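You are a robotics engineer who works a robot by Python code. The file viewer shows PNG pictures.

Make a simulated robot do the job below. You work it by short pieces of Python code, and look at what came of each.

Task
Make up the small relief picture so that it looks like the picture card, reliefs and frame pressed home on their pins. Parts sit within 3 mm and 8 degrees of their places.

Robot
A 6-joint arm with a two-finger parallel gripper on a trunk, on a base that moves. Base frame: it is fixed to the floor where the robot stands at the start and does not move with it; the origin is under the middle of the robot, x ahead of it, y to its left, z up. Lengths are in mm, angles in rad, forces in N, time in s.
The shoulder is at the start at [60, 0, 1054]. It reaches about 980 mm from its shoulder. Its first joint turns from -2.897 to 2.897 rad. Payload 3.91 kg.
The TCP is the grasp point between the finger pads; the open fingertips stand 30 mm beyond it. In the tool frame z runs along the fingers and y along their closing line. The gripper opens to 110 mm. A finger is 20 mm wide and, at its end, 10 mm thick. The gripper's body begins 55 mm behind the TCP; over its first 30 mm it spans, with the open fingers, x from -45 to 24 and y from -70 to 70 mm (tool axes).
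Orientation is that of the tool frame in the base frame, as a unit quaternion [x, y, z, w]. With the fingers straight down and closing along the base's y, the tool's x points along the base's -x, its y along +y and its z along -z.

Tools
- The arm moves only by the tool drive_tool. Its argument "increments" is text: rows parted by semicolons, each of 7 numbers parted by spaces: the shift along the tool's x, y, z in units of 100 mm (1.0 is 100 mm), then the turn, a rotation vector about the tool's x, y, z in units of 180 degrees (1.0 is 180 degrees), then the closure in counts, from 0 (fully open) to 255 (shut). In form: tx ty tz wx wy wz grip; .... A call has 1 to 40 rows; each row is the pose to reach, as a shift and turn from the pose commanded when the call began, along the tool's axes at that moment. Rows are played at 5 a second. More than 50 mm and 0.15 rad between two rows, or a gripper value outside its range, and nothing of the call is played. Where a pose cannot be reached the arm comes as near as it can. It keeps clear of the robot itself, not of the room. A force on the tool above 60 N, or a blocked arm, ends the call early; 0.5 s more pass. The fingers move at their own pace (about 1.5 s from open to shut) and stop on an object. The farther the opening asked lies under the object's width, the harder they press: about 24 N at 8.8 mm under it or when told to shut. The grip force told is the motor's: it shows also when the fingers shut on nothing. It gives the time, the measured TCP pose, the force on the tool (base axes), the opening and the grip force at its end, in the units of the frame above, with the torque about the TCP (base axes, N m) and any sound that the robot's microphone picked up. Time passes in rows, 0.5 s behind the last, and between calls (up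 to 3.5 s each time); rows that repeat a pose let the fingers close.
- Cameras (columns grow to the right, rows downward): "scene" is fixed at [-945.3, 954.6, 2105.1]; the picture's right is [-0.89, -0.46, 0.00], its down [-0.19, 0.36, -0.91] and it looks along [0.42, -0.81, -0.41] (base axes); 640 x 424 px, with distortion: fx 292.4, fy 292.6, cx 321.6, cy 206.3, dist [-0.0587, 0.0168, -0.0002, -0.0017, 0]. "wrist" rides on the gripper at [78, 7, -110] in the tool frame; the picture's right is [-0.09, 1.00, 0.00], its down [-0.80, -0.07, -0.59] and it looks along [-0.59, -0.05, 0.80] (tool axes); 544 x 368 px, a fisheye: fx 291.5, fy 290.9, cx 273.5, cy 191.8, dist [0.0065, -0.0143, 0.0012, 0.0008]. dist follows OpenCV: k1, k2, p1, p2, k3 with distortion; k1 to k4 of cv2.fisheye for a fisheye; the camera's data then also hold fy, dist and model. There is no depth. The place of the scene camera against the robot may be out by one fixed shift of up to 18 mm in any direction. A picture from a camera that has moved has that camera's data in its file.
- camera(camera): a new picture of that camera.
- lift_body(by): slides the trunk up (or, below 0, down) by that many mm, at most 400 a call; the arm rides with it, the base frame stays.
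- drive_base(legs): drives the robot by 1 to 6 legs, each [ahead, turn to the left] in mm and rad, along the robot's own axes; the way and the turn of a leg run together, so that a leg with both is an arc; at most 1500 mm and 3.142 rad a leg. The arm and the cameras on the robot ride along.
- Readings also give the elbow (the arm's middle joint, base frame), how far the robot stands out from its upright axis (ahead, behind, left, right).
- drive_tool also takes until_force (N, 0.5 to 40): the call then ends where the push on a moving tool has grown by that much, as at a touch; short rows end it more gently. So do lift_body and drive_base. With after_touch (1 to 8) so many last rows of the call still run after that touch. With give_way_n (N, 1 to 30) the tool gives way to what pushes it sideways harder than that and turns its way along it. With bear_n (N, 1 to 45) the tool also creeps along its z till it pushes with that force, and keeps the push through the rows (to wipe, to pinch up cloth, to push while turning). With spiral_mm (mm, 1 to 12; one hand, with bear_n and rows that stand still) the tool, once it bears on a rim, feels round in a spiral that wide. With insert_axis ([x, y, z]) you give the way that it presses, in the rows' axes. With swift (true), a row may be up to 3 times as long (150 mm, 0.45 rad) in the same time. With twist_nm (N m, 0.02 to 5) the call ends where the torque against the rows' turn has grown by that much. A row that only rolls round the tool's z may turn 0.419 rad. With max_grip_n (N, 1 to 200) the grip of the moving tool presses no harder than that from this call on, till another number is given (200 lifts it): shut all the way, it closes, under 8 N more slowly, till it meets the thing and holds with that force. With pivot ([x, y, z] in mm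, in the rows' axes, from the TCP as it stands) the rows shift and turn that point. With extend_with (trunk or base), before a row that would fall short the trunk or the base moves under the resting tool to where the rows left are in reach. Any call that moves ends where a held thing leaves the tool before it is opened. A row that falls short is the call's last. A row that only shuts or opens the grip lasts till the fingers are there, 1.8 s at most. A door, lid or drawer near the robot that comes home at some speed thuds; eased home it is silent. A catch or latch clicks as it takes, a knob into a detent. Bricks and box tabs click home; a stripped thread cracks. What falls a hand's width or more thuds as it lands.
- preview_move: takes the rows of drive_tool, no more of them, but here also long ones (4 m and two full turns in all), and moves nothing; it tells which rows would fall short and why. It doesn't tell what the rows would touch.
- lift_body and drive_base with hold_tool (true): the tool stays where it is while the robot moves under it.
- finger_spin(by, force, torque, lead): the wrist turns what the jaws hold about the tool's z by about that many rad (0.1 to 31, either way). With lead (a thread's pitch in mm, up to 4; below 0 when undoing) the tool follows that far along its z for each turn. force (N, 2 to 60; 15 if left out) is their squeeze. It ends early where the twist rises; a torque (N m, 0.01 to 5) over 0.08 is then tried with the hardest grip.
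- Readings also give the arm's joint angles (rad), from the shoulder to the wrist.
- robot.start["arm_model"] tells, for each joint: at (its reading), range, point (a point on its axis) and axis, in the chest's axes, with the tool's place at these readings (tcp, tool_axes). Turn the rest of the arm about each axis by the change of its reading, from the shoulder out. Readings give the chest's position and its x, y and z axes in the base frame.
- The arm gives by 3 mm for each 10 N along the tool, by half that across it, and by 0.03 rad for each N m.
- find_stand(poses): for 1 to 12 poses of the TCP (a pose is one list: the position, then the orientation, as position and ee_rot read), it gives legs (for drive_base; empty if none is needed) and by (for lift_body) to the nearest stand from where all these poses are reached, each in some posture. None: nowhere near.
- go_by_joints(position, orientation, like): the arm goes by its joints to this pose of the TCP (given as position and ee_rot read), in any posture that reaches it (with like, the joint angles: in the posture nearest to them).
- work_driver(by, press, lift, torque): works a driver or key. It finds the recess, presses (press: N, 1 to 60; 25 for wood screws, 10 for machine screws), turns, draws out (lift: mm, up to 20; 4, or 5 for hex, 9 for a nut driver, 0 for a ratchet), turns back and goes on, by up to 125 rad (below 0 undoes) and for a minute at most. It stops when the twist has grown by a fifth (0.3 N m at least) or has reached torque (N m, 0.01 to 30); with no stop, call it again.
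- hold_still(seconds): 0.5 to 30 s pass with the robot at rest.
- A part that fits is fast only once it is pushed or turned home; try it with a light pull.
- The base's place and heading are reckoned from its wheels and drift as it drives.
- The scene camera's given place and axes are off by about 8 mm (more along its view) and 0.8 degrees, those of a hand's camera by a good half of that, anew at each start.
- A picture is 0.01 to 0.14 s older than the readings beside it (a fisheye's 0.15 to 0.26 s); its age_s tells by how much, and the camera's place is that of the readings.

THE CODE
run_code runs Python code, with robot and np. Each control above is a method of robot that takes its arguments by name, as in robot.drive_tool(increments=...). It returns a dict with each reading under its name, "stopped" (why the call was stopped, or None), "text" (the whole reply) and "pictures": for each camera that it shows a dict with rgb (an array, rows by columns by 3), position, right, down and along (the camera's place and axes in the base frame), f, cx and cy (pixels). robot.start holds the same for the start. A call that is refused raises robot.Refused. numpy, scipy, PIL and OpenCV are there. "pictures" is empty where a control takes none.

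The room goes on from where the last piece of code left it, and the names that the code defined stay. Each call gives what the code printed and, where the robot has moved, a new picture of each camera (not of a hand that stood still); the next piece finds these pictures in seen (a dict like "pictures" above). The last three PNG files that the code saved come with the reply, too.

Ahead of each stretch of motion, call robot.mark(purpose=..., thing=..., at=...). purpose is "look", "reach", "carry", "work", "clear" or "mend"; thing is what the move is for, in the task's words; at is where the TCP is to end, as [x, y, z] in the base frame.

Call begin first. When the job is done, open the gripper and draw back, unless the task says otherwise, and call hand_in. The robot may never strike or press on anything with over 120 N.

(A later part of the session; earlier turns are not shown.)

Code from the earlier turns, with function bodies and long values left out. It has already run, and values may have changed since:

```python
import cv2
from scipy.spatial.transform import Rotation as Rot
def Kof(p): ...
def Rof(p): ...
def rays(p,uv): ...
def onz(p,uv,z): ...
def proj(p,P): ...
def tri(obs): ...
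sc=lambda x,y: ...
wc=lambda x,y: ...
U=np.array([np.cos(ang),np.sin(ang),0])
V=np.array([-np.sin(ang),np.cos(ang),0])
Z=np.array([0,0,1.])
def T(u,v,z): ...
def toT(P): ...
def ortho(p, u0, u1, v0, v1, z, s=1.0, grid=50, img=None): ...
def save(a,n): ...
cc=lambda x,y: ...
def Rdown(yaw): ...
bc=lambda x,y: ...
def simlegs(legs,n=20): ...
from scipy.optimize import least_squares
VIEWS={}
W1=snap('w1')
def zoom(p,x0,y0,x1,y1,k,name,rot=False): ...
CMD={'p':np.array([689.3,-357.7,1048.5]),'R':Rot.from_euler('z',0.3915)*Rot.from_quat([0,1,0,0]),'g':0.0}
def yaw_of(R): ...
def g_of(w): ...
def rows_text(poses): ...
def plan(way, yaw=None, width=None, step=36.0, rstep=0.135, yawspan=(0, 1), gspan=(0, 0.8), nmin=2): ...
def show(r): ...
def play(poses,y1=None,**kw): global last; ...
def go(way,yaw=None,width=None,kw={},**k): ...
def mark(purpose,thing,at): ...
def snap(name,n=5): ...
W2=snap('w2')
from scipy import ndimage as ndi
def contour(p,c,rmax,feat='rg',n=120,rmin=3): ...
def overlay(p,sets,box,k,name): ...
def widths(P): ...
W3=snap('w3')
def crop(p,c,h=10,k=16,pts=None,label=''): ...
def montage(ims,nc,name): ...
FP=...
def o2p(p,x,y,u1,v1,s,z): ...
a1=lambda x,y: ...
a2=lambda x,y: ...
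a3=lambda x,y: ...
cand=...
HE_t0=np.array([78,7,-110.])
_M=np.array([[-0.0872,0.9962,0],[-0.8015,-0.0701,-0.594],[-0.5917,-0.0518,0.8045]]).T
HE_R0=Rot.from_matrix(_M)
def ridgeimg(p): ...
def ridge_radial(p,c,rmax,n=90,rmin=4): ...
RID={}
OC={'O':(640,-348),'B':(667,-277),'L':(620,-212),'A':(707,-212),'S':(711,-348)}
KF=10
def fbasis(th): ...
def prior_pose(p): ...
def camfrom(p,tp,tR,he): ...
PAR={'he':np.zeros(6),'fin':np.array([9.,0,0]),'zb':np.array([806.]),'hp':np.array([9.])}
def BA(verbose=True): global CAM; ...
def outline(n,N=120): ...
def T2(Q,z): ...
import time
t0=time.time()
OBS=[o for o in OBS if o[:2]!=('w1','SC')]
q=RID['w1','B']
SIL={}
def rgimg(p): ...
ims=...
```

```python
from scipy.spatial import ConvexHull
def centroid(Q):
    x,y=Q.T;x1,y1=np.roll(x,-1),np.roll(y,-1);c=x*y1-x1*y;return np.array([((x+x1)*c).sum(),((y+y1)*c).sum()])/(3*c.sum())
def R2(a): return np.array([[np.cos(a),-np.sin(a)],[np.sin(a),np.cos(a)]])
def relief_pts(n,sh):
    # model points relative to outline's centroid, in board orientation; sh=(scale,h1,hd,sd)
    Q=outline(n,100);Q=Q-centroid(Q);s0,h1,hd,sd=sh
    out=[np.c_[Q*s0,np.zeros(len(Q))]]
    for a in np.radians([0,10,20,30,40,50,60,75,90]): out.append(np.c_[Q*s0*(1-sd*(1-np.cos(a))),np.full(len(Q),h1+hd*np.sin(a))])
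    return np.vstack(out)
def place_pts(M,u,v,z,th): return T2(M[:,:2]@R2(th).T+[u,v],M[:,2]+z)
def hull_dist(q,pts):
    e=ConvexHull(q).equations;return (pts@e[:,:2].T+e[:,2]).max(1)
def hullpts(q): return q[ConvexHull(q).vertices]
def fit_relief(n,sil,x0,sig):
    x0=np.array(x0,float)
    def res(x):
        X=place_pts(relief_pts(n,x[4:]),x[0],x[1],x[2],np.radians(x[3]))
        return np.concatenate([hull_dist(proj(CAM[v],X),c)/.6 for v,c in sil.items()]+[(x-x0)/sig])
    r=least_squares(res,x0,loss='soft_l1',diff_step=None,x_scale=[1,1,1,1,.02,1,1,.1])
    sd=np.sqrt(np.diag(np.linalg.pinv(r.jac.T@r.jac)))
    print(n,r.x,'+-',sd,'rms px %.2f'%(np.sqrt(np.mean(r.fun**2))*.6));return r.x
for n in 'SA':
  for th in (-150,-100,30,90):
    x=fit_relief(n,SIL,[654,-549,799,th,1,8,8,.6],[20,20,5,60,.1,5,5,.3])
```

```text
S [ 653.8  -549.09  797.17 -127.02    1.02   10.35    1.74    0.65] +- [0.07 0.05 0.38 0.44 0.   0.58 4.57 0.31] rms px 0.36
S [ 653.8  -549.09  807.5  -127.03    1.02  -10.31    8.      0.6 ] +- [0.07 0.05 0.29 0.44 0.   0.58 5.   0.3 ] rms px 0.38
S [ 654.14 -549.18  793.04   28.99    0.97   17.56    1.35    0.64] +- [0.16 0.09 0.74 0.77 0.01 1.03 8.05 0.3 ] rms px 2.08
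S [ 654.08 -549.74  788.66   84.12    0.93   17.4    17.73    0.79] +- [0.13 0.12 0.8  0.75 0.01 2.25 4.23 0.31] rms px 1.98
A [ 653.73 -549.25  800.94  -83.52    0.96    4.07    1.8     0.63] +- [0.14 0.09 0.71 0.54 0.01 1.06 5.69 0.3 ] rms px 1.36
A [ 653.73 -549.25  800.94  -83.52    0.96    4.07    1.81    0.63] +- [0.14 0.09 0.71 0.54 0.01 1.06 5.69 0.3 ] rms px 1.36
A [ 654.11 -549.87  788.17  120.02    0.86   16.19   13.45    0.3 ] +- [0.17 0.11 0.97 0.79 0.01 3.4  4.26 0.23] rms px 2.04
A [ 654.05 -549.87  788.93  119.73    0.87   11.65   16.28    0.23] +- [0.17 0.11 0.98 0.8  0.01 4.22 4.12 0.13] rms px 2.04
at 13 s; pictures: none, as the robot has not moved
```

```python
xS=fit_relief('S',SIL,[654,-549,798,-127,1.02,8,6,.6],[20,20,5,60,.1,5,3,.3])
def grasp_opts(n,x,lo=-90,hi=90,st=3):
    Q=outline(n,720);Q=(Q-centroid(Q))*x[4]@R2(np.radians(x[3])).T
    for y in np.arange(lo,hi,st):
        a=np.radians(y);d=np.array([-np.sin(a),np.cos(a)]);e=np.array([np.cos(a),np.sin(a)]);s_=Q@d;t=Q@e
        A=t[s_>s_.max()-.3];B=t[s_<s_.min()+.3]
        c=x[:2]+d*(s_.max()+s_.min())/2+e*(A.mean()+B.mean())/2
        print('yaw %.0f w %.2f  contacts [%.1f %.1f] [%.1f %.1f] centre'%(y,np.ptp(s_),A.min(),A.max(),B.min(),B.max()),c)
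grasp_opts('S',xS,-12,55)
```

```text
S [ 653.8  -549.09  797.17 -127.02    1.02   10.36    1.68    0.63] +- [0.07 0.05 0.38 0.44 0.   0.59 3.53 0.3 ] rms px 0.36
yaw -12 w 35.26  contacts [1.7 9.8] [-7.6 -2.3] centre [ 653.91 -550.22]
yaw -9 w 34.71  contacts [1.3 8.8] [-8.1 -2.1] centre [ 653.55 -550.14]
yaw -6 w 34.17  contacts [0.5 8.2] [-8.4 -1.8] centre [ 653.27 -550.1 ]
yaw -3 w 33.65  contacts [-0.4 7.8] [-8.7 -1.3] centre [ 653.07 -550.08]
yaw 0 w 33.18  contacts [-1.3 7.3] [-8.6 -0.4] centre [ 653.01 -550.08]
yaw 3 w 32.82  contacts [-2.1 6.6] [-8.2 0.3] centre [ 652.96 -550.08]
yaw 6 w 32.55  contacts [-2.8 5.5] [-7.5 1.0] centre [ 652.92 -550.08]
yaw 9 w 32.35  contacts [-4.2 4.7] [-6.7 1.5] centre [ 652.76 -550.1 ]
yaw 12 w 32.22  contacts [-5.9 4.0] [-6.1 1.8] centre [ 652.46 -550.18]
yaw 15 w 32.21  contacts [-7.0 2.9] [-5.3 1.9] centre [ 652.19 -550.26]
yaw 18 w 32.32  contacts [-7.8 1.2] [-4.7 1.9] centre [ 651.77 -550.37]
yaw 21 w 32.47  contacts [-9.4 -0.2] [-4.4 1.8] centre [ 651.17 -550.59]
yaw 24 w 32.66  contacts [-11.1 -1.0] [-4.3 1.6] centre [ 650.64 -550.83]
yaw 27 w 32.95  contacts [-11.7 -2.1] [-4.2 1.5] centre [ 650.26 -551.  ]
yaw 30 w 33.32  contacts [-11.7 -4.0] [-4.3 1.5] centre [ 649.75 -551.24]
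yaw 33 w 33.71  contacts [-11.4 -5.1] [-4.4 1.5] centre [ 649.5  -551.36]
yaw 36 w 34.08  contacts [-11.0 -5.5] [-4.6 1.6] centre [ 649.46 -551.37]
yaw 39 w 34.43  contacts [-10.4 -5.4] [-4.7 2.2] centre [ 649.63 -551.21]
yaw 42 w 34.77  contacts [-10.0 -5.4] [-4.7 2.7] centre [ 649.76 -551.08]
yaw 45 w 35.11  contacts [-9.3 -4.9] [-4.5 3.2] centre [ 650.01 -550.83]
yaw 48 w 35.47  contacts [-8.7 -4.4] [-4.0 3.3] centre [ 650.26 -550.57]
yaw 51 w 35.81  contacts [-8.0 -4.0] [-3.4 3.4] centre [ 650.5 -550.3]
yaw 54 w 36.13  contacts [-7.3 -3.5] [-3.0 15.4] centre [ 652.02 -548.24]
at 13 s; pictures: none, as the robot has not moved
```

```python
def offs(v): # commanded minus seen (table frame, yaw in degrees)
    c=VIEWS[v]['cmd'];dy=(c['yaw']-yaw_of(CAM[v]['tR'])+np.pi)%(2*np.pi)-np.pi
    return toT(c['p']-CAM[v]['tp']),np.degrees(dy)
o,dy=offs('w3');print(o,dy)
go([np.array([652.8,-550.1,830.3])+o],-167,50)
W4=snap('w4')
zoom(W4,190,80,370,230,7,'a.png')
```

```text
[-0.04 -0.7   0.87] -0.003282543231004861
t 14.2 pos [ 653.09 -548.4   830.5 ] cmd [ 652.76 -550.8   831.17] yaw -167.25 cmd -167.00 tilt [0.03 0.34] F [0.17 0.14 0.1 ] M [ 0.02 -0.03  0.01] w 50.4 0.1 stop None
   j [0.616, 0.717, 0.0, 1.873, 0.007, 0.553, 2.278] trunk [-479.0, 131.0] {"joints allow a turn about the tool's z of": [0.698, -5.236]}
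at 14 s; pictures: scene, wrist, a.png
```

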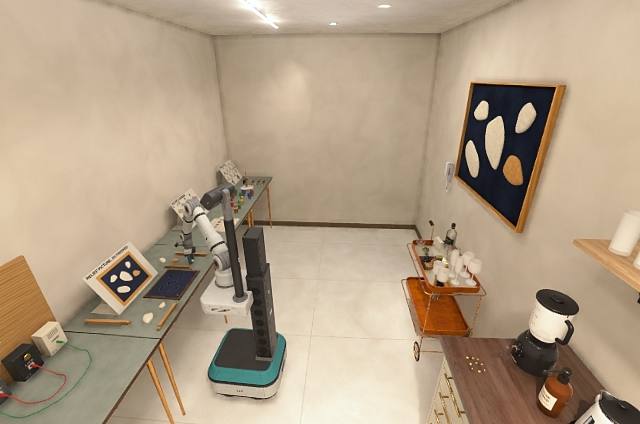

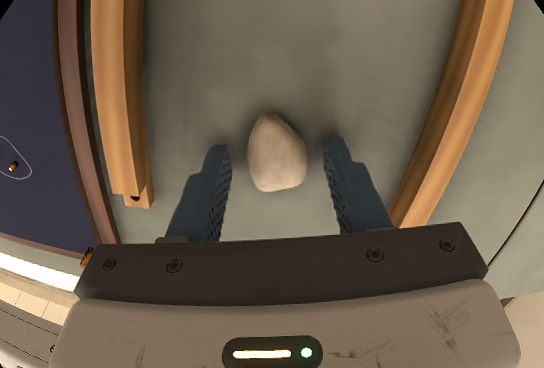

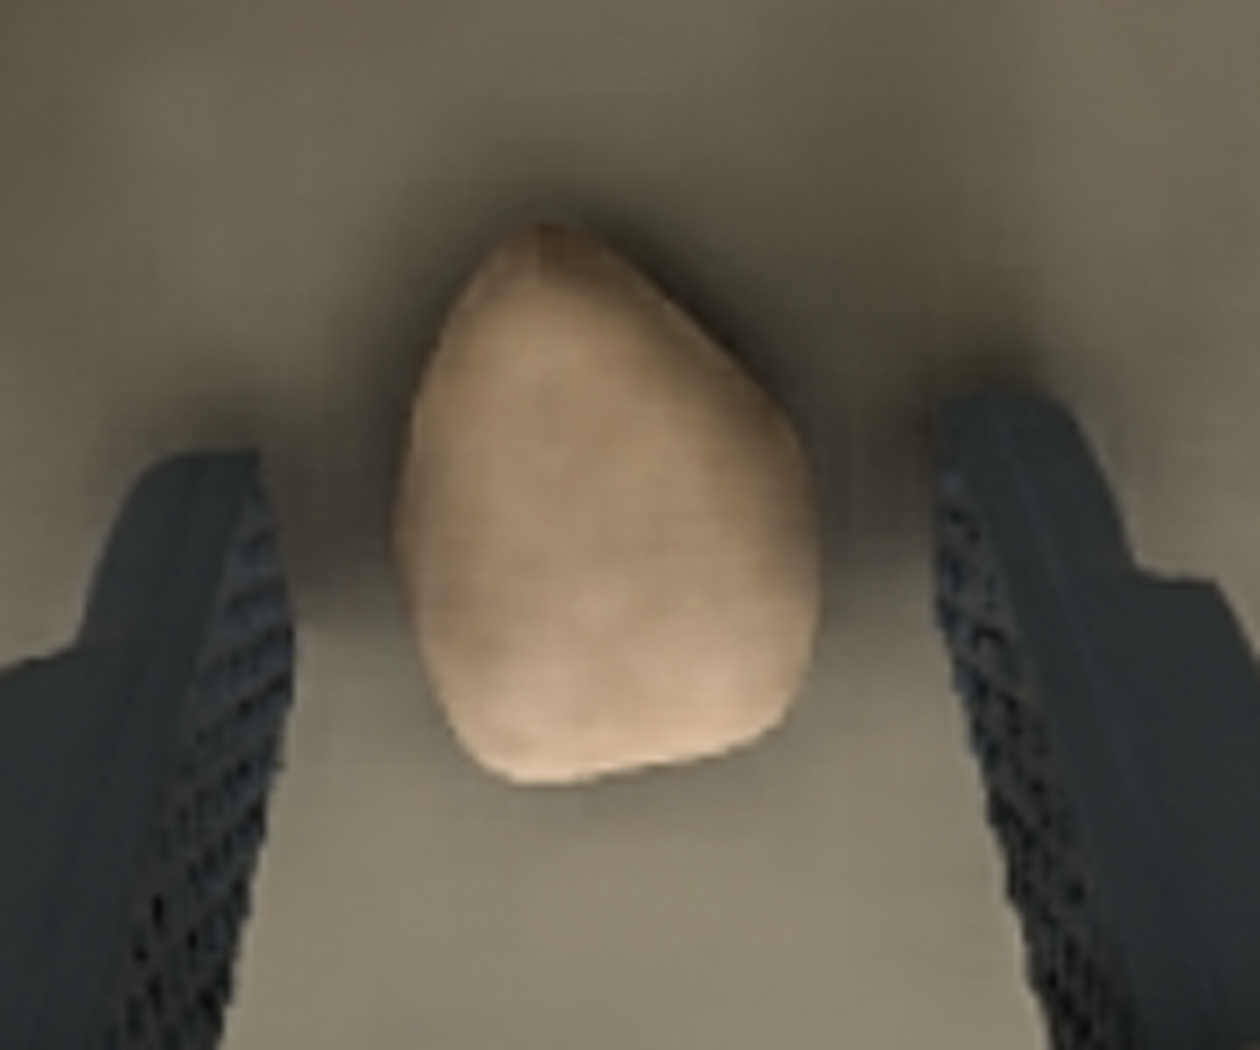

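```python
def handmask(p,extra=None):
    c0=camfrom(p,np.zeros(3),Rot.identity(),PAR['he']);m=np.zeros(p['rgb'].shape[:2],np.uint8);w=p['width']/2
    for sgn in (-1,1):
        X=[[x,sgn*(w+y),z] for x in (-11,11) for y,z in ((0,31),(10,31),(18,5),(0,-55),(24,-55))]
        cv2.fillConvexPoly(m,np.int32(np.round(hullpts(proj(c0,X)))),1)
    cv2.fillPoly(m,[np.int32([[85,236],[270,234],[470,216],[505,280],[535,368],[35,368],[65,290]])],1)
    if extra is not None: cv2.fillConvexPoly(m,np.int32(np.round(hullpts(extra))),1)
    yy,xx=np.mgrid[:368,:544];m[np.hypot(xx-273.5,yy-191.8)>312]=1
    m[:2]=1;m[:,:2]=1;m[:,-2:]=1
    return ndi.binary_dilation(m>0,iterations=2)
def ridge_normal(p,cam,n,half,mask,N=90):
    B,bad=ridgeimg(p);bad=(bad|mask).astype(float)
    q=proj(cam,T2(outline(n,N),PAR['zb'][0]));t=np.roll(q,-1,0)-np.roll(q,1,0);t/=np.linalg.norm(t,axis=1)[:,None];nn=np.c_[t[:,1],-t[:,0]]
    rs=np.arange(-half-3,half+3.01,.1);out=[]
    for a,d in zip(q,nn):
        if not(2<a[0]<541 and 2<a[1]<365): continue
        x=a[0]+rs*d[0];y=a[1]+rs*d[1]
        f=ndi.map_coordinates(B,[y,x],order=3,mode='nearest',prefilter=False);b=ndi.map_coordinates(bad,[y,x],order=0,cval=1)>0
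        sco=np.full(len(f),-99.);sco[30:-30]=f[30:-30]-np.maximum(f[:-60],f[60:]);sco[b]=-99
        i=np.argmax(sco)
        if sco[i]>7:
            i=i-8+np.argmax(f[i-8:i+9]);out.append((x[i],y[i]))
    return np.array(out)
def priorcam(v): return camfrom(VIEWS[v],*prior_pose(VIEWS[v]),PAR['he'])
def addview(v,names,extra=None,half=6):
    p=VIEWS[v];m=handmask(p,extra);cam=CAM.get(v) or priorcam(v)
    for n in names:
        r=ridge_normal(p,cam,n,half,m)
        if len(r)>=8: RID[v,n]=r
        else: RID.pop((v,n),None)
    print(v,{k[1]:len(RID[k]) for k in RID if k[0]==v})
addview('w4','O')
c=priorcam('w4')
montage([crop(W4,proj(c,T(*PAR['p_'+n]))[0],label=n) for n in ('SC','oN','SH')],3,'a.png')
```

```text
w4 {'O': 41}
at 14 s; pictures: a.png
```

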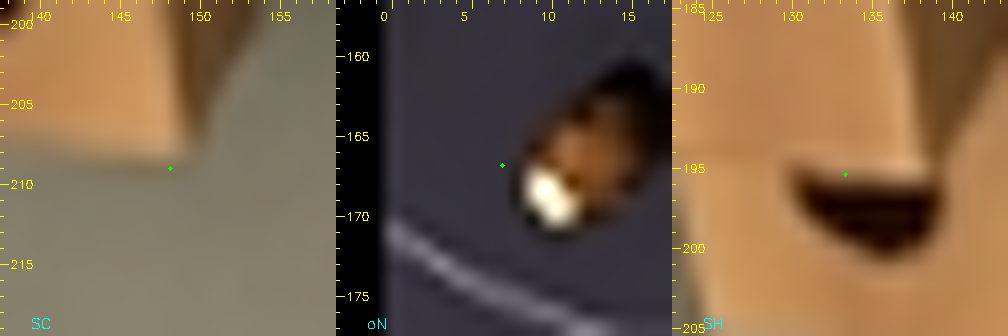

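```python
OBS+=[('w4','SC',(149.5,208.6)),('w4','oN',(9.8,168.8))]
SIL['w4']=contour(W4,(277,153),46,'rg',rmin=15)
BA()
def fit_relief2(n,sil,x0,sig,ps=.5):
    x0=np.array(x0,float);vs=list(sil)
    def res(x):
        X=place_pts(relief_pts(n,x[4:8]),x[0],x[1],x[2],np.radians(x[3]))
        return np.concatenate([hull_dist(proj(CAM[v],X+T(*x[8+3*i:11+3*i])),sil[v])/.6 for i,v in enumerate(vs)]+[(x[:8]-x0)/sig,x[8:]/ps])
    r=least_squares(res,np.r_[x0,np.zeros(3*len(vs))],loss='soft_l1',x_scale=[1,1,1,1,.02,1,1,.1]+[1]*3*len(vs))
    sd=np.sqrt(np.diag(np.linalg.pinv(r.jac.T@r.jac)))
    print(n,np.round(r.x[:8],3).tolist(),'+-',sd[:8],r.x[8:],'rms px %.2f'%(np.sqrt(np.mean(r.fun**2))*.6));return r.x
x=fit_relief2('S',SIL,[654,-549,798,-127,1.02,8,6,.6],[20,20,5,60,.1,5,3,.3])
print(toT(CAM['w4']['tp']))
X=place_pts(relief_pts('S',x[4:8]),x[0],x[1],x[2],np.radians(x[3]))+T(*x[-3:])
overlay(W4,[SIL['w4'],hullpts(proj(CAM['w4'],X)),proj(CAM['w4'],X[:100:2])],(230,100,325,205),10,'a.png');
```

```text
he [-0.37 -1.98 -1.6  -2.54  8.64 -0.18] +- [0.71 0.4  0.97 2.   2.78 2.36]
fin [9.79 1.19 0.03] +- [0.18 0.26 0.5 ]
zb [808.23] +- [1.18]
hp [7.66] +- [0.3]
v_w1 [-0.99  0.58 -0.05  3.44  1.54 -3.28] +- [0.7  0.66 0.71 2.16 2.26 1.91]
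v_w2 [ 0.22  0.2   0.27  0.06 -0.33  0.8 ] +- [0.66 0.59 0.77 2.27 2.36 2.43]
v_w3 [ 0.27 -0.1  -1.11  2.88 -0.2   6.13] +- [0.59 0.48 0.66 2.09 2.22 1.9 ]
v_w4 [ 1.05  0.36  0.89  0.37  0.13 -3.84] +- [0.64 0.51 0.65 2.23 2.3  2.17]
p_LH [ 571.75 -639.04  817.99] +- [0.74 0.73 1.64]
p_SC [ 608.32 -473.21  806.52] +- [0.74 0.54 1.42]
p_SH [ 617.22 -463.97  806.26] +- [0.73 0.61 1.63]
p_bN [ 646.95 -290.15  815.89] +- [0.76 0.98 1.19]
p_oK [ 640.98 -339.11  815.88] +- [0.67 0.82 1.19]
p_oN [ 634.25 -361.3   815.89] +- [0.62 0.75 1.19]
p_pNR [ 557.39 -412.21  827.33] +- [0.63 0.64 1.21]
{'he': 0.6, 'fin': 1.0, 'v_w1': 1.0, 'v_w2': 0.2, 'v_w3': 1.3, 'v_w4': 1.0, 'f_w1': 0.5, 'f_w2': 0.2, 'f_w3': 0.3, 'w1LH': 0.4, 'w2LH': 0.3, 'w2SH': 0.3, 'w3SH': 0.2, 'w2SC': 0.5, 'w3SC': 0.8, 'w1pNR': 0.4, 'w3pNR': 0.3, 'w1oK': 0.4, 'w3oK': 0.2, 'w1oN': 0.2, 'w3oN': 0.2, 'w1bN': 0.4, 'w3bN': 0.2, 'w4SC': 0.8, 'w4oN': 0.2, 'hp_bN': 0.0, 'hp_oK': 0.0, 'hp_oN': 0.0, 'o_A': 0.2, 'o_B': 0.4, 'o_L': 0.3, 'o_O': 0.3, 'o_S': 0.2}
S [653.873, -548.901, 797.847, -127.245, 1.032, 7.173, 8.781, 0.384] +- [0.34 0.29 0.76 0.3  0.01 0.84 2.07 0.17] [-0.14 -0.07 -0.77 -0.03  0.38 -0.07 -0.23 -0.32  0.62  0.58  0.04  0.1 ] rms px 0.26
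[ 653.93 -549.58  831.7 ]
at 14 s; pictures: a.png
```

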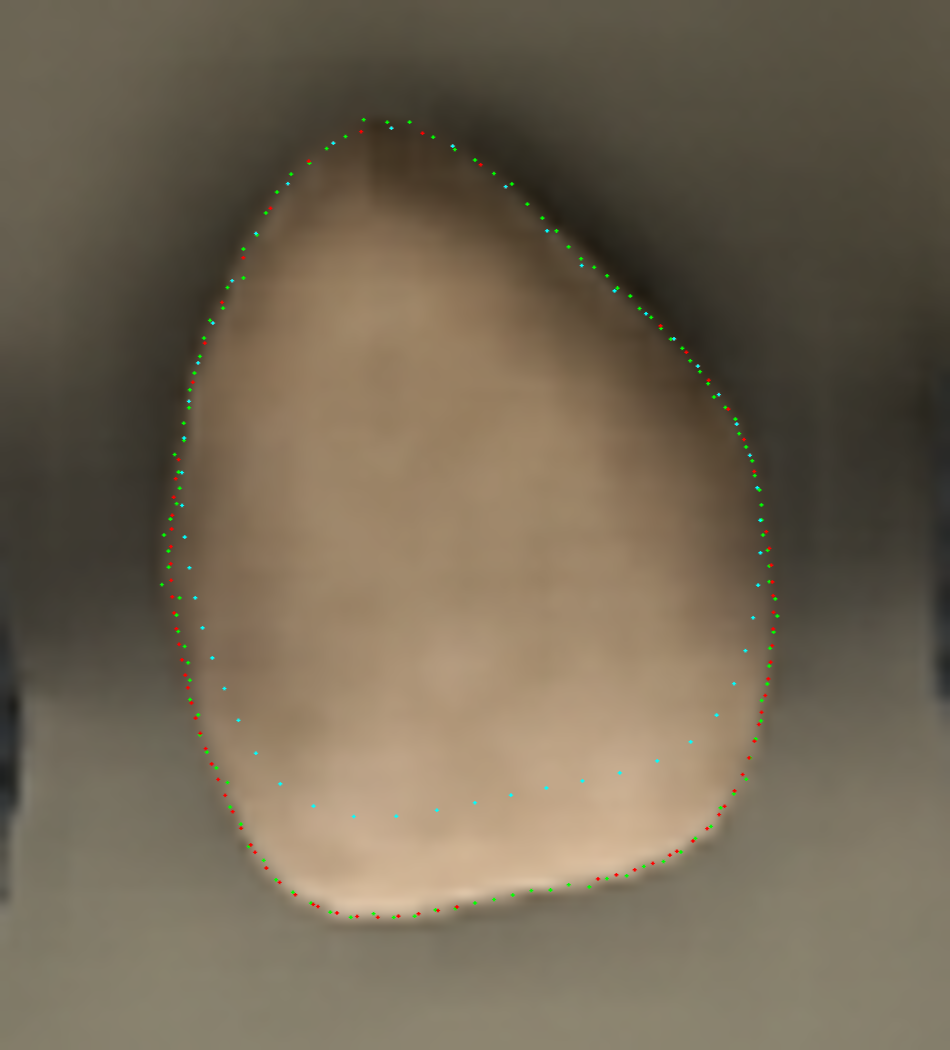

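```python
SH={'S':x[4:8].copy()}
def here(d=(0,0,0)): return toT(CMD['p'])+np.array(d,float)
def grip(width,d=(0,0,0),n=3,**kw):
    p=T(*here(d));return play([(p,CMD['R'],g_of(width))]*n,**kw)
grip(20,(0,0,-1.5))
W5=snap('w5')
zoom(W5,190,80,370,230,6,'a.png')
```

```text
t 14.8 pos [ 653.17 -548.98  830.3 ] cmd [ 652.76 -550.8   829.67] yaw -167.14 cmd -167.00 tilt [-0.11  0.01] F [-0.93 -1.12  4.5 ] M [-0.14  0.07 -0.01] w 31.5 23.9 stop None
   j [0.616, 0.717, 0.0, 1.873, 0.002, 0.552, 2.283] trunk [-479.0, 131.0] {'mean force': [-0.04, -1.58, 3.21], "joints allow a turn about the tool's z of": [0.698, -5.236]}
at 15 s; pictures: scene, wrist, a.png
```

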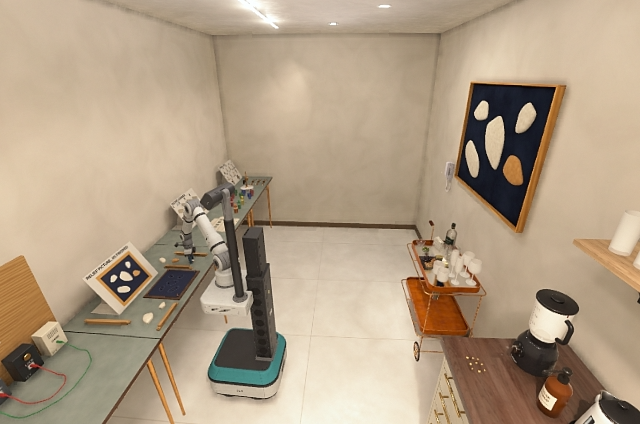

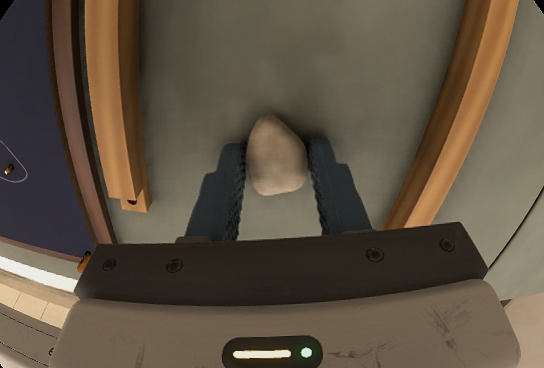

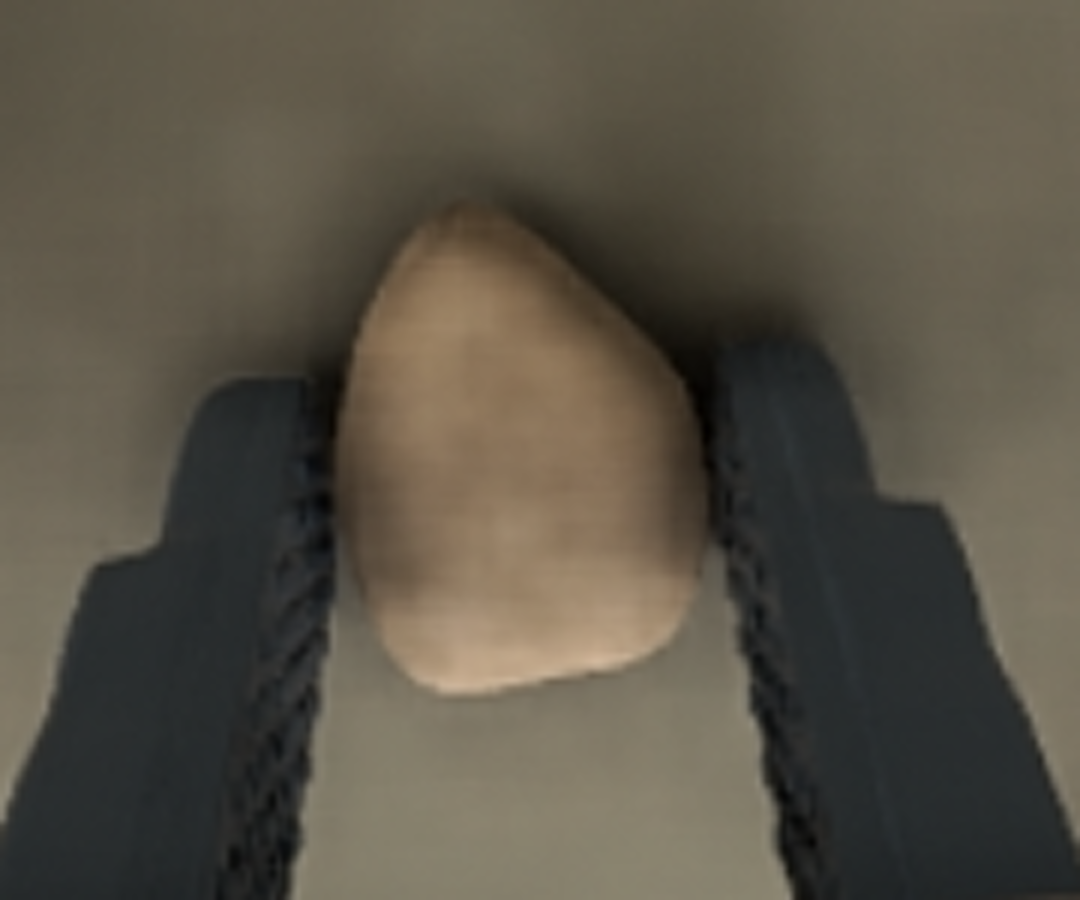

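```python
cS=centroid(outline('S'));print(cS)
mark('carry','small white relief (upper right)',(*cS,840))
go([here((0,0,95)),(690,-430,950),(cS[0],cS[1],935)],-39.8,yawspan=(.1,1))
W6=snap('w6')
zoom(W6,0,0,544,260,2.5,'a.png')
```

```text
[ 709.58 -347.25]
t 19.4 pos [ 708.23 -346.11  935.7 ] cmd [ 709.58 -347.25  935.  ] yaw -39.94 cmd -39.80 tilt [-0.04  0.16] F [-0.06  0.35  0.1 ] M [-0.01  0.   -0.01] w 31.4 24.2 stop None
   j [0.195, 0.466, 0.0, 1.958, 0.005, 0.719, 0.48] trunk [-479.0, 131.0] {"joints allow a turn about the tool's z of": [2.443, -3.491]}
at 19 s; pictures: scene, wrist, a.png
```

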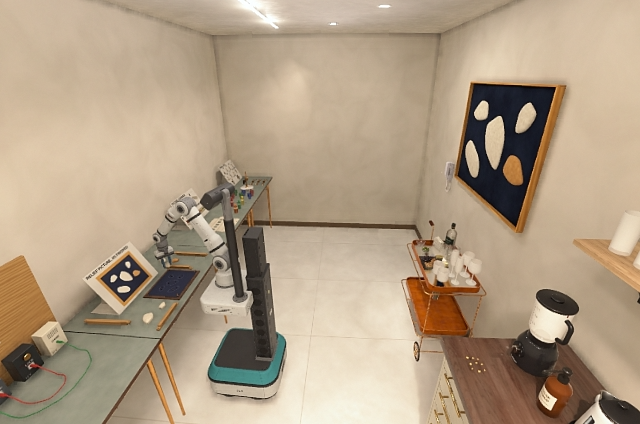

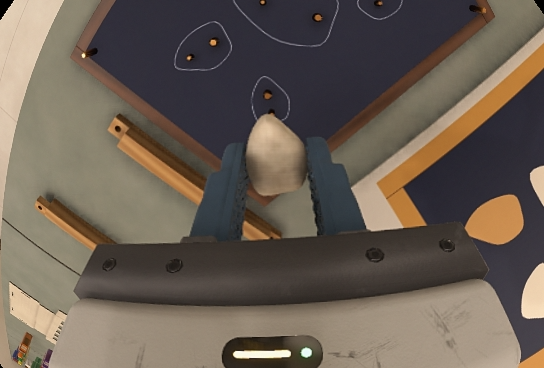

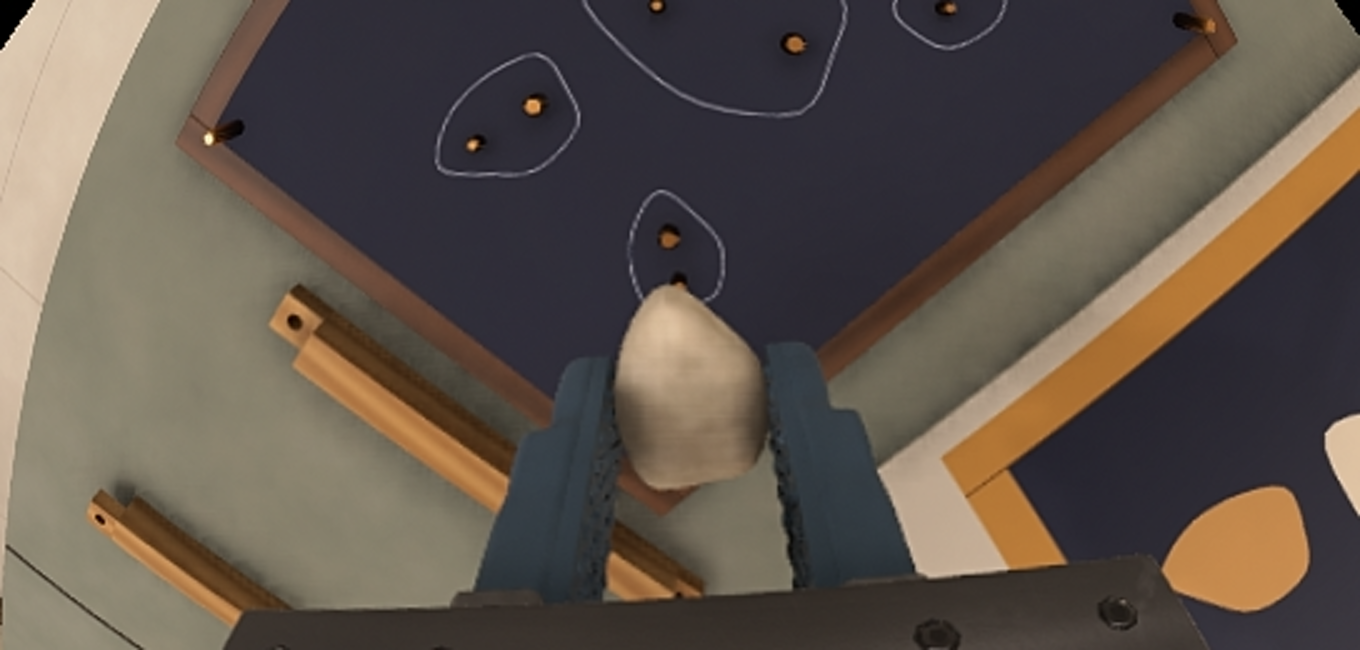

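```python
def blob(p,c,r=5,dark=False,fr=.72):
    k=8;x0=int(round(c[0]))-r-2;y0=int(round(c[1]))-r-2;n=2*r+5
    im=cv2.copyMakeBorder(p['rgb'],30,30,30,30,cv2.BORDER_REPLICATE)[y0+30:y0+30+n,x0+30:x0+30+n].astype(np.float32)
    f=cv2.resize(im.sum(2),None,fx=k,fy=k,interpolation=cv2.INTER_CUBIC)
    yy,xx=np.mgrid[:n*k,:n*k];X=(xx+.5)/k-.5+x0;Y=(yy+.5)/k-.5+y0;D=np.hypot(X-c[0],Y-c[1]);ins=D<r
    if dark:
        i=np.argmin(np.where(D<r*.6,f,1e9));bg=np.percentile(f[D<r+1],80);m=f<(bg+f.flat[i])/2
    else:
        i=np.argmax(np.where(ins,f,-1));m=f>f.flat[i]*fr
    L,_=ndi.label(m);m=L==L.flat[i];return np.array([X[m].mean(),Y[m].mean()])
def cands(v,lst,name='a.png',h=8,k=14):
    p=VIEWS[v];out=[]
    for it in lst:
        n,c=it[:2];out.append((v,n,blob(p,c,r=it[2] if len(it)>2 else 4,dark='H' in n)))
    montage([crop(p,c,h=h,k=k,label=n+' %.1f %.1f'%tuple(c)) for _,n,c in out],5,name);return out
z=lambda x,y:((x+.5)/2.5-.5,(y+.5)/2.5-.5)
new=cands('w6',[('pNR',z(208,138)),('oK',z(533,105)),('oN',z(473,145)),('bN',z(657,5)),('bK',z(795,44)),('sK',z(669,238)),('aN',z(951,7)),('pFL',z(1209,26)),('SH',z(294,321),5),('LH',z(100,519),3)])
```

```text
at 19 s; pictures: a.png
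```

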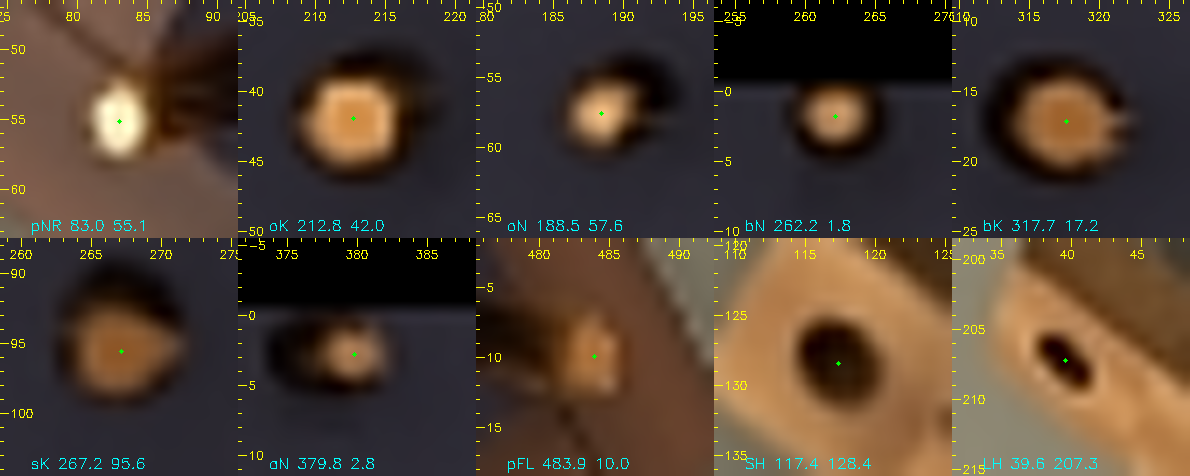

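```python
new[5]=('w6','sK',(266.8,95.7));new[7]=('w6','pFL',(484.2,10.2))
OBS+=new
new=cands('w1',[('bK',(477.3,184.5),3),('aN',(491.6,192.5),2),('aK',(500,189.8),3),('lN',(506.2,143.3),2),('lK',(512.8,150.7),3),('pFL',(511.8,213.3),2)],'b.png');OBS+=new[:5]
new3=cands('w3',[('sK',(43,59)),('sN',(48.3,42.6),3)],'c.png');OBS+=new3
sil6=contour(W6,(277,155),46,'rg',rmin=15)
addview('w6','OSBA',sil6)
BA(False);addview('w6','OSBA',sil6,2.5);BA()
def cam0(p): return camfrom(p,np.zeros(3),Rdown(0),PAR['he'])
def inhand(n,p,sil,x0,sig=(5,5,.7,10,.7,1.5),name='a.png',sh=None):
    M=relief_pts(n,SH[n] if sh is None else sh);c=cam0(p);x0=np.r_[x0,0,0][:6]
    def pts(x):
        X=np.c_[M[:,:2]@R2(np.radians(x[3])).T,M[:,2]];X=Rot.from_rotvec(np.radians([x[4],x[5],0])).apply(X)+x[:3];return T2(X[:,:2],X[:,2])
    r=least_squares(lambda x:np.r_[hull_dist(proj(c,pts(x)),sil)/.6,(x-x0)/sig],x0,loss='cauchy',f_scale=2)
    print('in hand',r.x,'+-',np.sqrt(np.diag(np.linalg.pinv(r.jac.T@r.jac))),'median px %.2f'%(np.median(np.abs(r.fun))*.6))
    if name: overlay(p,[sil,hullpts(proj(c,pts(r.x)))],(*(sil.min(0)-12),*(sil.max(0)+12)),8,name)
    return r.x
h4=inhand('S',W4,SIL['w4'],[0,0,-33.8,40],name=None)
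h5=inhand('S',W5,contour(W5,(277,155),46,'rg',rmin=15),[0,0,-32.3,40],name=None)
h6=inhand('S',W6,sil6,[0,0,-32.3,40])
```

```text
w6 {'O': 90, 'S': 72, 'B': 50, 'A': 36}
w6 {'O': 90, 'S': 71, 'B': 49, 'A': 33}
code13:91: RuntimeWarning: invalid value encountered in sqrt
  sd=np.sqrt(np.diag(np.linalg.pinv(r.jac.T@r.jac)))
he [-0.49 -1.92 -0.51 -1.94  5.79 -0.56] +- [0.55 0.3  0.88 1.46 1.9  1.94]
fin [9.72 0.95 0.01] +- [0.18 0.23 0.5 ]
zb [809.09] +- [0.98]
hp [7.5] +- [0.17]
v_w1 [-1.08  0.45 -0.09  1.92  1.7  -2.1 ] +- [0.65 0.6  0.66 1.78 2.12 1.47]
v_w2 [ 0.3   0.21  0.05  0.26 -0.46  1.48] +- [0.56 0.56 0.67 2.23 2.27 2.09]
v_w3 [ 0.34 -0.24 -0.84  2.61 -0.47  9.52] +- [0.55 0.43 0.53 1.76 1.92 1.6 ]
v_w4 [ 0.49 -0.    1.37  1.11  1.06 -2.49] +- [0.6  0.47 0.59 2.17 2.23 2.13]
v_w6 [ 1.09  2.05 -0.5   2.05 -1.92 -6.02] +- [0.54 0.49 0.5  1.56 1.8  1.39]
p_LH [ 572.29 -639.42  818.1 ] +- [0.59 0.66 1.18]
p_SC [ 608.45 -474.23  807.94] +- [0.54 0.43 1.13]
p_SH [ 617.25 -464.97  807.49] +- [0.43 0.41 1.06]
p_aK [ 699.97 -206.85  816.59] +- [0.95 1.19 0.99]
p_aN [ 704.9  -225.89  816.59] +- [0.61 0.73 0.99]
p_bK [ 682.82 -271.43  816.59] +- [0.53 0.63 0.99]
p_bN [ 645.84 -292.35  816.61] +- [0.48 0.58 0.99]
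p_lK [ 617.86 -207.22  816.59] +- [0.87 1.16 0.99]
p_lN [ 603.23 -230.3   816.59] +- [0.82 1.08 0.99]
p_oK [ 640.07 -340.6   816.58] +- [0.44 0.5  0.99]
p_oN [ 633.45 -362.76  816.6 ] +- [0.41 0.47 0.99]
p_pFL [ 1.09e+21  1.47e+21 -2.26e+21] +- [nan  0. nan]
p_pNR [ 557.05 -413.62  828.11] +- [0.47 0.45 1.  ]
p_sK [ 701.3  -344.21  816.6 ] +- [0.45 0.51 0.99]
p_sN [ 715.01 -353.42  816.59] +- [0.5  0.62 0.99]
{'he': 0.4, 'fin': 0.8, 'v_w1': 0.8, 'v_w2': 0.3, 'v_w3': 1.7, 'v_w4': 0.9, 'v_w6': 1.6, 'f_w1': 0.3, 'f_w2': 0.2, 'f_w3': 0.2, 'w1LH': 0.2, 'w2LH': 0.4, 'w2SH': 0.3, 'w3SH': 0.6, 'w2SC': 0.4, 'w3SC': 0.9, 'w1pNR': 0.4, 'w3pNR': 0.5, 'w1oK': 0.5, 'w3oK': 0.1, 'w1oN': 0.3, 'w3oN': 0.2, 'w1bN': 0.1, 'w3bN': 0.6, 'w4SC': 0.7, 'w4oN': 0.2, 'w6pNR': 0.3, 'w6oK': 0.2, 'w6oN': 0.1, 'w6bN': 0.2, 'w6bK': 0.1, 'w6sK': 0.1, 'w6aN': 0.2, 'w6pFL': 0.0, 'w6SH': 0.3, 'w6LH': 0.3, 'w1bK': 0.2, 'w1aN': 0.9, 'w1aK': 0.0, 'w1lN': 0.0, 'w1lK': 0.0, 'w3sK': 0.1, 'w3sN': 0.0, 'hp_aK': 0.0, 'hp_aN': 0.1, 'hp_bK': 0.0, 'hp_bN': 0.1, 'hp_lK': 0.0, 'hp_lN': 0.0, 'hp_oK': 0.1, 'hp_oN': 0.1, 'hp_sK': 0.0, 'hp_sN': 0.0, 'o_A': 0.3, 'o_B': 0.4, 'o_L': 0.3, 'o_O': 0.4, 'o_S': 0.3}
in hand [ -0.68  -0.41 -33.59  40.06   0.05  -0.59] +- [0.21 0.06 0.29 0.42 0.6  1.15] median px 0.16
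in hand [ -1.63  -0.47 -28.84  40.19   0.19   0.14] +- [0.23 0.07 0.33 0.43 0.61 1.11] median px 0.22
in hand [ -1.61  -0.71 -28.44  39.61  -0.27  -1.48] +- [0.24 0.07 0.34 0.5  0.63 1.47] median px 0.24
at 19 s; pictures: b.png, c.png, a.png
```

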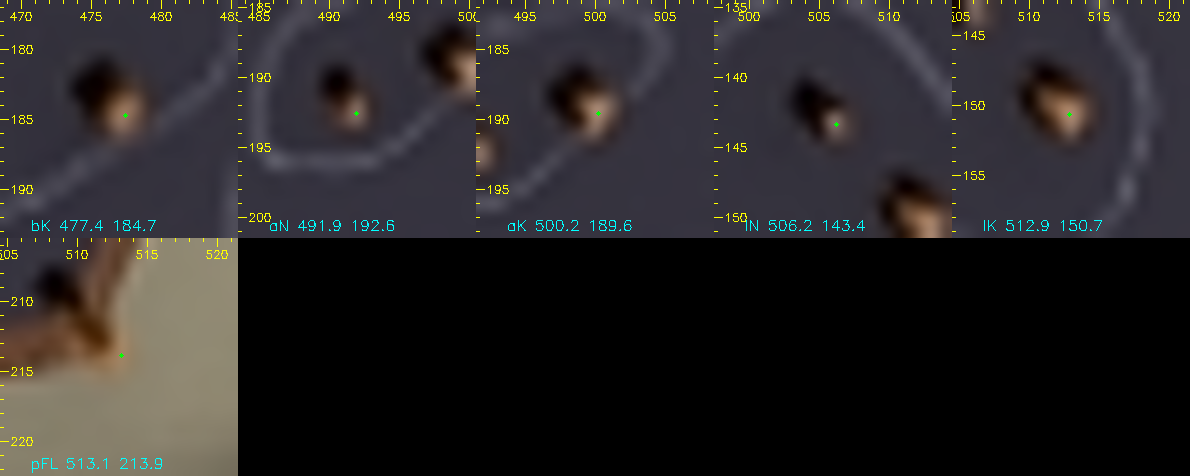

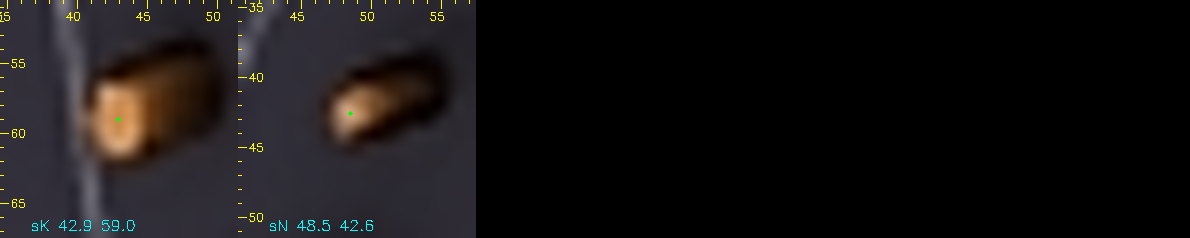

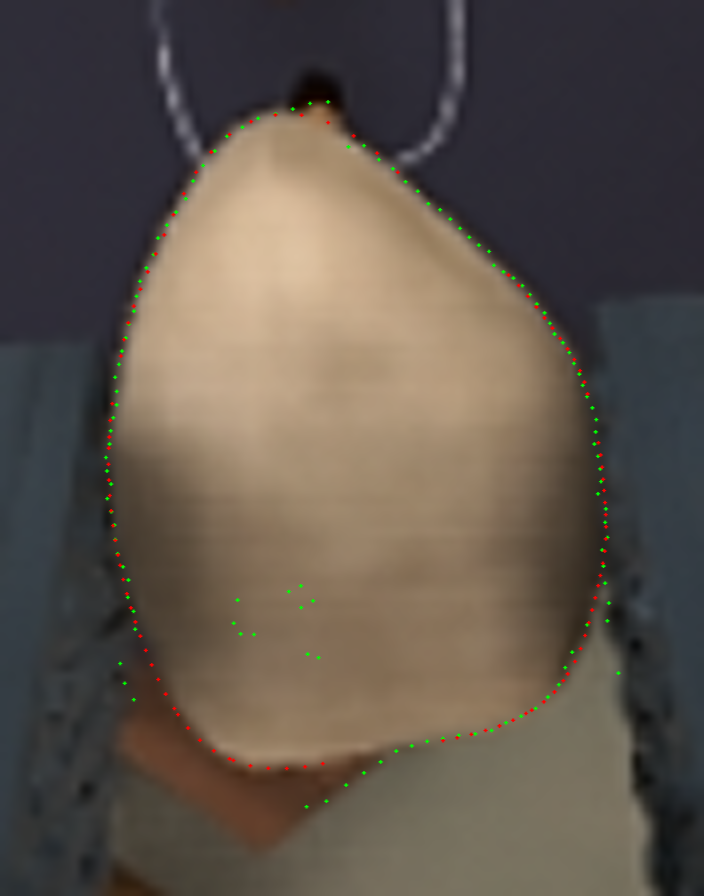

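```python
OBS+=[('w1','pFL',(512.4,213.5))];PAR['p_pFL']=np.array([760,-150,828.])
c=CAM['w4']
montage([crop(W5,(147,212),label='SC'),crop(W5,blob(W5,(7,172)),label='oN'),crop(W4,(149.5,208.6)),crop(W4,blob(W4,(9.8,168.8)))],4,'a.png');print(blob(W5,(7,172)),blob(W4,(9.8,168.8)))
ims=[overlay(p,[],(235,100,320,205),6,None) for p in (W4,W5,W6)]
for im in ims:
    for y in (112,192): cv2.line(im,(0,int((y-100+.5)*6)),(510,int((y-100+.5)*6)),(0,255,0),1)
    for x_ in (246,307): cv2.line(im,(int((x_-235+.5)*6),0),(int((x_-235+.5)*6),630),(0,255,0),1)
montage(ims,3,'b.png')
```

```text
[  5.46 172.03] [  9.88 168.82]
at 19 s; pictures: a.png, b.png
```

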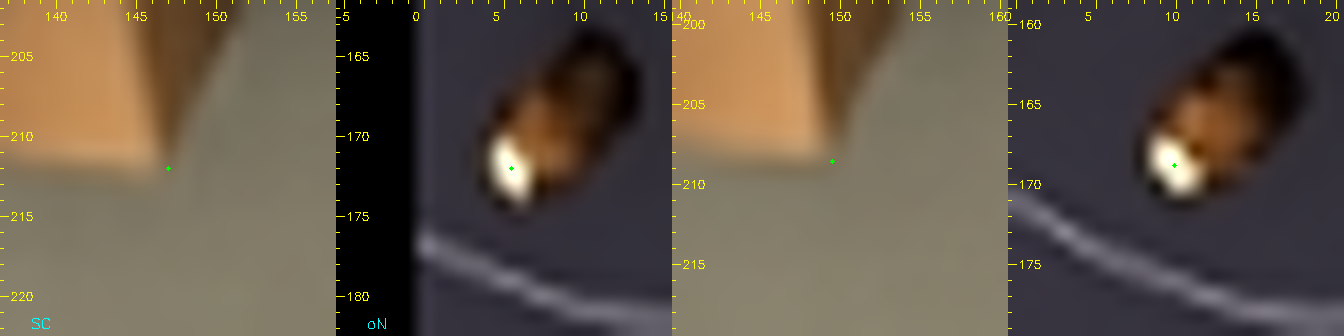

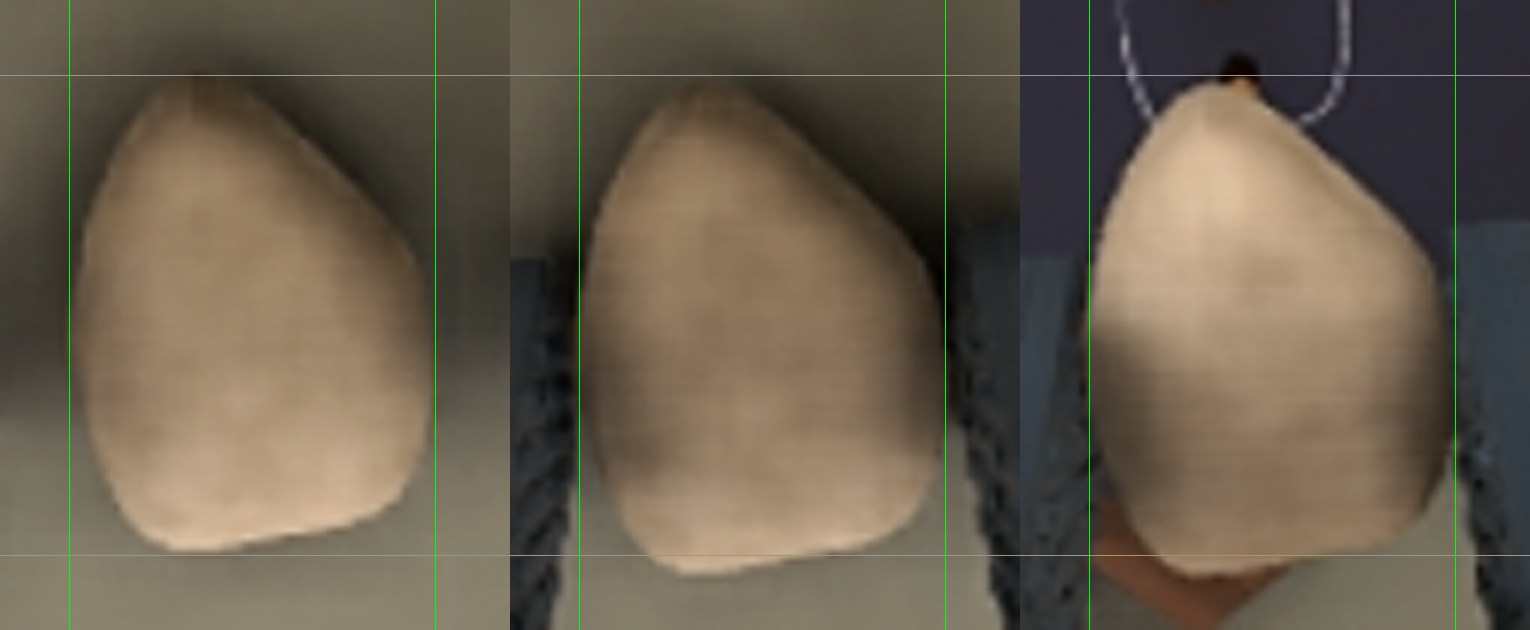

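```python
OBS+=[('w5','SC',(146.6,212.6)),('w5','oN',(5.4,172.0))]
addview('w5','O',None,9)
BA(False);addview('w5','O',None,2.5);BA(False)
for v in CAM:
    p=VIEWS[v];c=CAM[v]
    if 'cmd' in p:
        Rc=Rot.from_matrix(Rof(p))*HE_R0.inv()
        print(v,'seen',toT(c['tp']),'cmd-seen',offs(v),'read-seen',toT(p['tcp']-c['tp']),'camread-seen',toT(p['position']-Rc.apply(HE_t0)-c['tp']),'tilt',np.degrees(toT(c['tR'].apply([0,0,1]))[:2]))
print(PAR['he'],PAR['zb'],PAR['p_pFL'],PAR['p_pNR'])
x=fit_relief2('S',SIL,[654,-549,798,-127,1.02,8,6,.6],[20,20,5,60,.1,5,3,.3]);SH['S']=x[4:8].copy()
h4=inhand('S',W4,SIL['w4'],[0,0,-33.8,40],name=None)
h5=inhand('S',W5,contour(W5,(277,155),46,'rg',rmin=15),[0,0,-30,40],name=None)
h6=inhand('S',W6,sil6,[0,0,-30,40],name=None)
```

```text
w5 {'O': 34}
w5 {'O': 36}
w2 seen [ 619.5  -544.69  999.63] cmd-seen (array([ 0.5 , -0.31,  0.37]), np.float64(-0.16522389234981158)) read-seen [-0.69  0.72 -0.73] camread-seen [-0.62 -0.63  0.17] tilt [-0.15 -0.02]
w3 seen [ 653.4  -548.24  913.82] cmd-seen (array([ 0.6 , -0.76,  1.18]), np.float64(-0.3489210294760188)) read-seen [-1.09  1.05  1.78] camread-seen [ 0.5   0.43 -1.08] tilt [-0.1   0.26]
w4 seen [ 653.03 -549.59  832.47] cmd-seen (array([-0.27, -1.21, -1.29]), np.float64(0.31534095404099044)) read-seen [ 0.06  1.19 -1.97] camread-seen [-0.37  0.32 -1.72] tilt [0.  0.3]
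w5 seen [ 653.17 -550.2   829.12] cmd-seen (array([-0.41, -0.6 ,  0.55]), np.float64(0.2085426713433124)) read-seen [-0.    1.22  1.18] camread-seen [-1.91 -0.19  0.6 ] tilt [-0.03 -0.06]
w6 seen [ 710.79 -344.95  934.59] cmd-seen (array([-1.21, -2.3 ,  0.41]), np.float64(0.4173414667201096)) read-seen [-2.56 -1.16  1.11] camread-seen [-1.58 -0.57 -0.66] tilt [0.12 0.16]
[-0.34 -1.94 -0.69 -2.29  5.5  -0.25] [809.61] [ 761.88 -146.48  823.74] [ 557.02 -413.52  828.59]
S [653.538, -549.084, 799.1, -127.293, 1.033, 7.232, 8.126, 0.352] +- [0.31 0.3  0.7  0.3  0.   0.85 1.92 0.16] [-0.19 -0.22 -0.65  0.18  0.23 -0.05 -0.19 -0.23  0.66  0.2   0.22  0.06] rms px 0.26
in hand [ -0.7   -0.4  -33.45  40.05   0.06  -0.92] +- [0.22 0.06 0.31 0.43 0.6  1.19] median px 0.16
in hand [ -1.64  -0.47 -28.71  40.18   0.18  -0.2 ] +- [0.23 0.06 0.33 0.43 0.6  1.11] median px 0.24
in hand [ -1.62  -0.71 -28.33  39.61  -0.25  -1.81] +- [0.26 0.07 0.36 0.51 0.63 1.6 ] median px 0.24
at 19 s; pictures: none, as the robot has not moved
```

```python
h=inhand('S',W6,sil6,[0,0,-29.7,40],sig=(5,5,.15,10,.4,.5),name=None)
def seat_pose(n,h):
    yaw=-h[3];c=centroid(outline(n))-R2(np.radians(yaw))@h[:2]
    return np.r_[c,PAR['zb'][0]-h[2]],yaw
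tp,yw=seat_pose('S',h);o,dy=offs('w6');print(tp,yw,o,dy)
go([tp+o+[0,0,13]],yw+dy)
W7=snap('w7')
zoom(W7,190,80,370,230,6,'b.png')
sil7=contour(W7,(277,155),46,'rg',rmin=15)
addview('w7','OSBA',sil7)
BA(False);addview('w7','OSBA',sil7,2.5);BA(False)
h=inhand('S',W7,sil7,[0,0,-29.7,40],sig=(5,5,.15,10,.4,.5))
tp,yw=seat_pose('S',h);print('seat',tp,yw,'now',toT(CAM['w7']['tp']),np.degrees(yaw_of(CAM['w7']['tR'])),offs('w7'))
```

```text
in hand [ -1.75  -0.69 -28.28  39.52  -0.07  -0.37] +- [0.18 0.05 0.31 0.46 0.39 0.58] median px 0.26
[ 709.98 -349.34  837.89] -39.51831116516716 [-1.21 -2.3   0.41] 0.4173414667201096
t 20.8 pos [ 708.5  -350.26  851.9 ] cmd [ 708.77 -351.64  851.29] yaw -39.37 cmd -39.10 tilt [0.02 0.26] F [-0.04  0.67 -0.4 ] M [-0.02  0.02 -0.02] w 31.4 23.4 stop None
   j [0.204, 0.623, 0.0, 1.983, 0.007, 0.536, 0.459] trunk [-479.0, 131.0] {"joints allow a turn about the tool's z of": [2.443, -3.491]}
w7 {'O': 90, 'S': 13, 'B': 47, 'A': 39}
w7 {'O': 90, 'S': 12, 'B': 47, 'A': 38}
in hand [ -1.41  -0.61 -28.76  40.12   0.15  -0.35] +- [0.17 0.05 0.27 0.39 0.39 0.56] median px 0.19
seat [ 709.46 -349.83  838.8 ] -40.12348550155231 now [ 709.79 -348.87  850.28] -39.385254186625374 (array([-1.02, -2.77,  1.01]), np.float64(0.28428448817832647))
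at 21 s; pictures: scene, wrist, b.png, a.png
```

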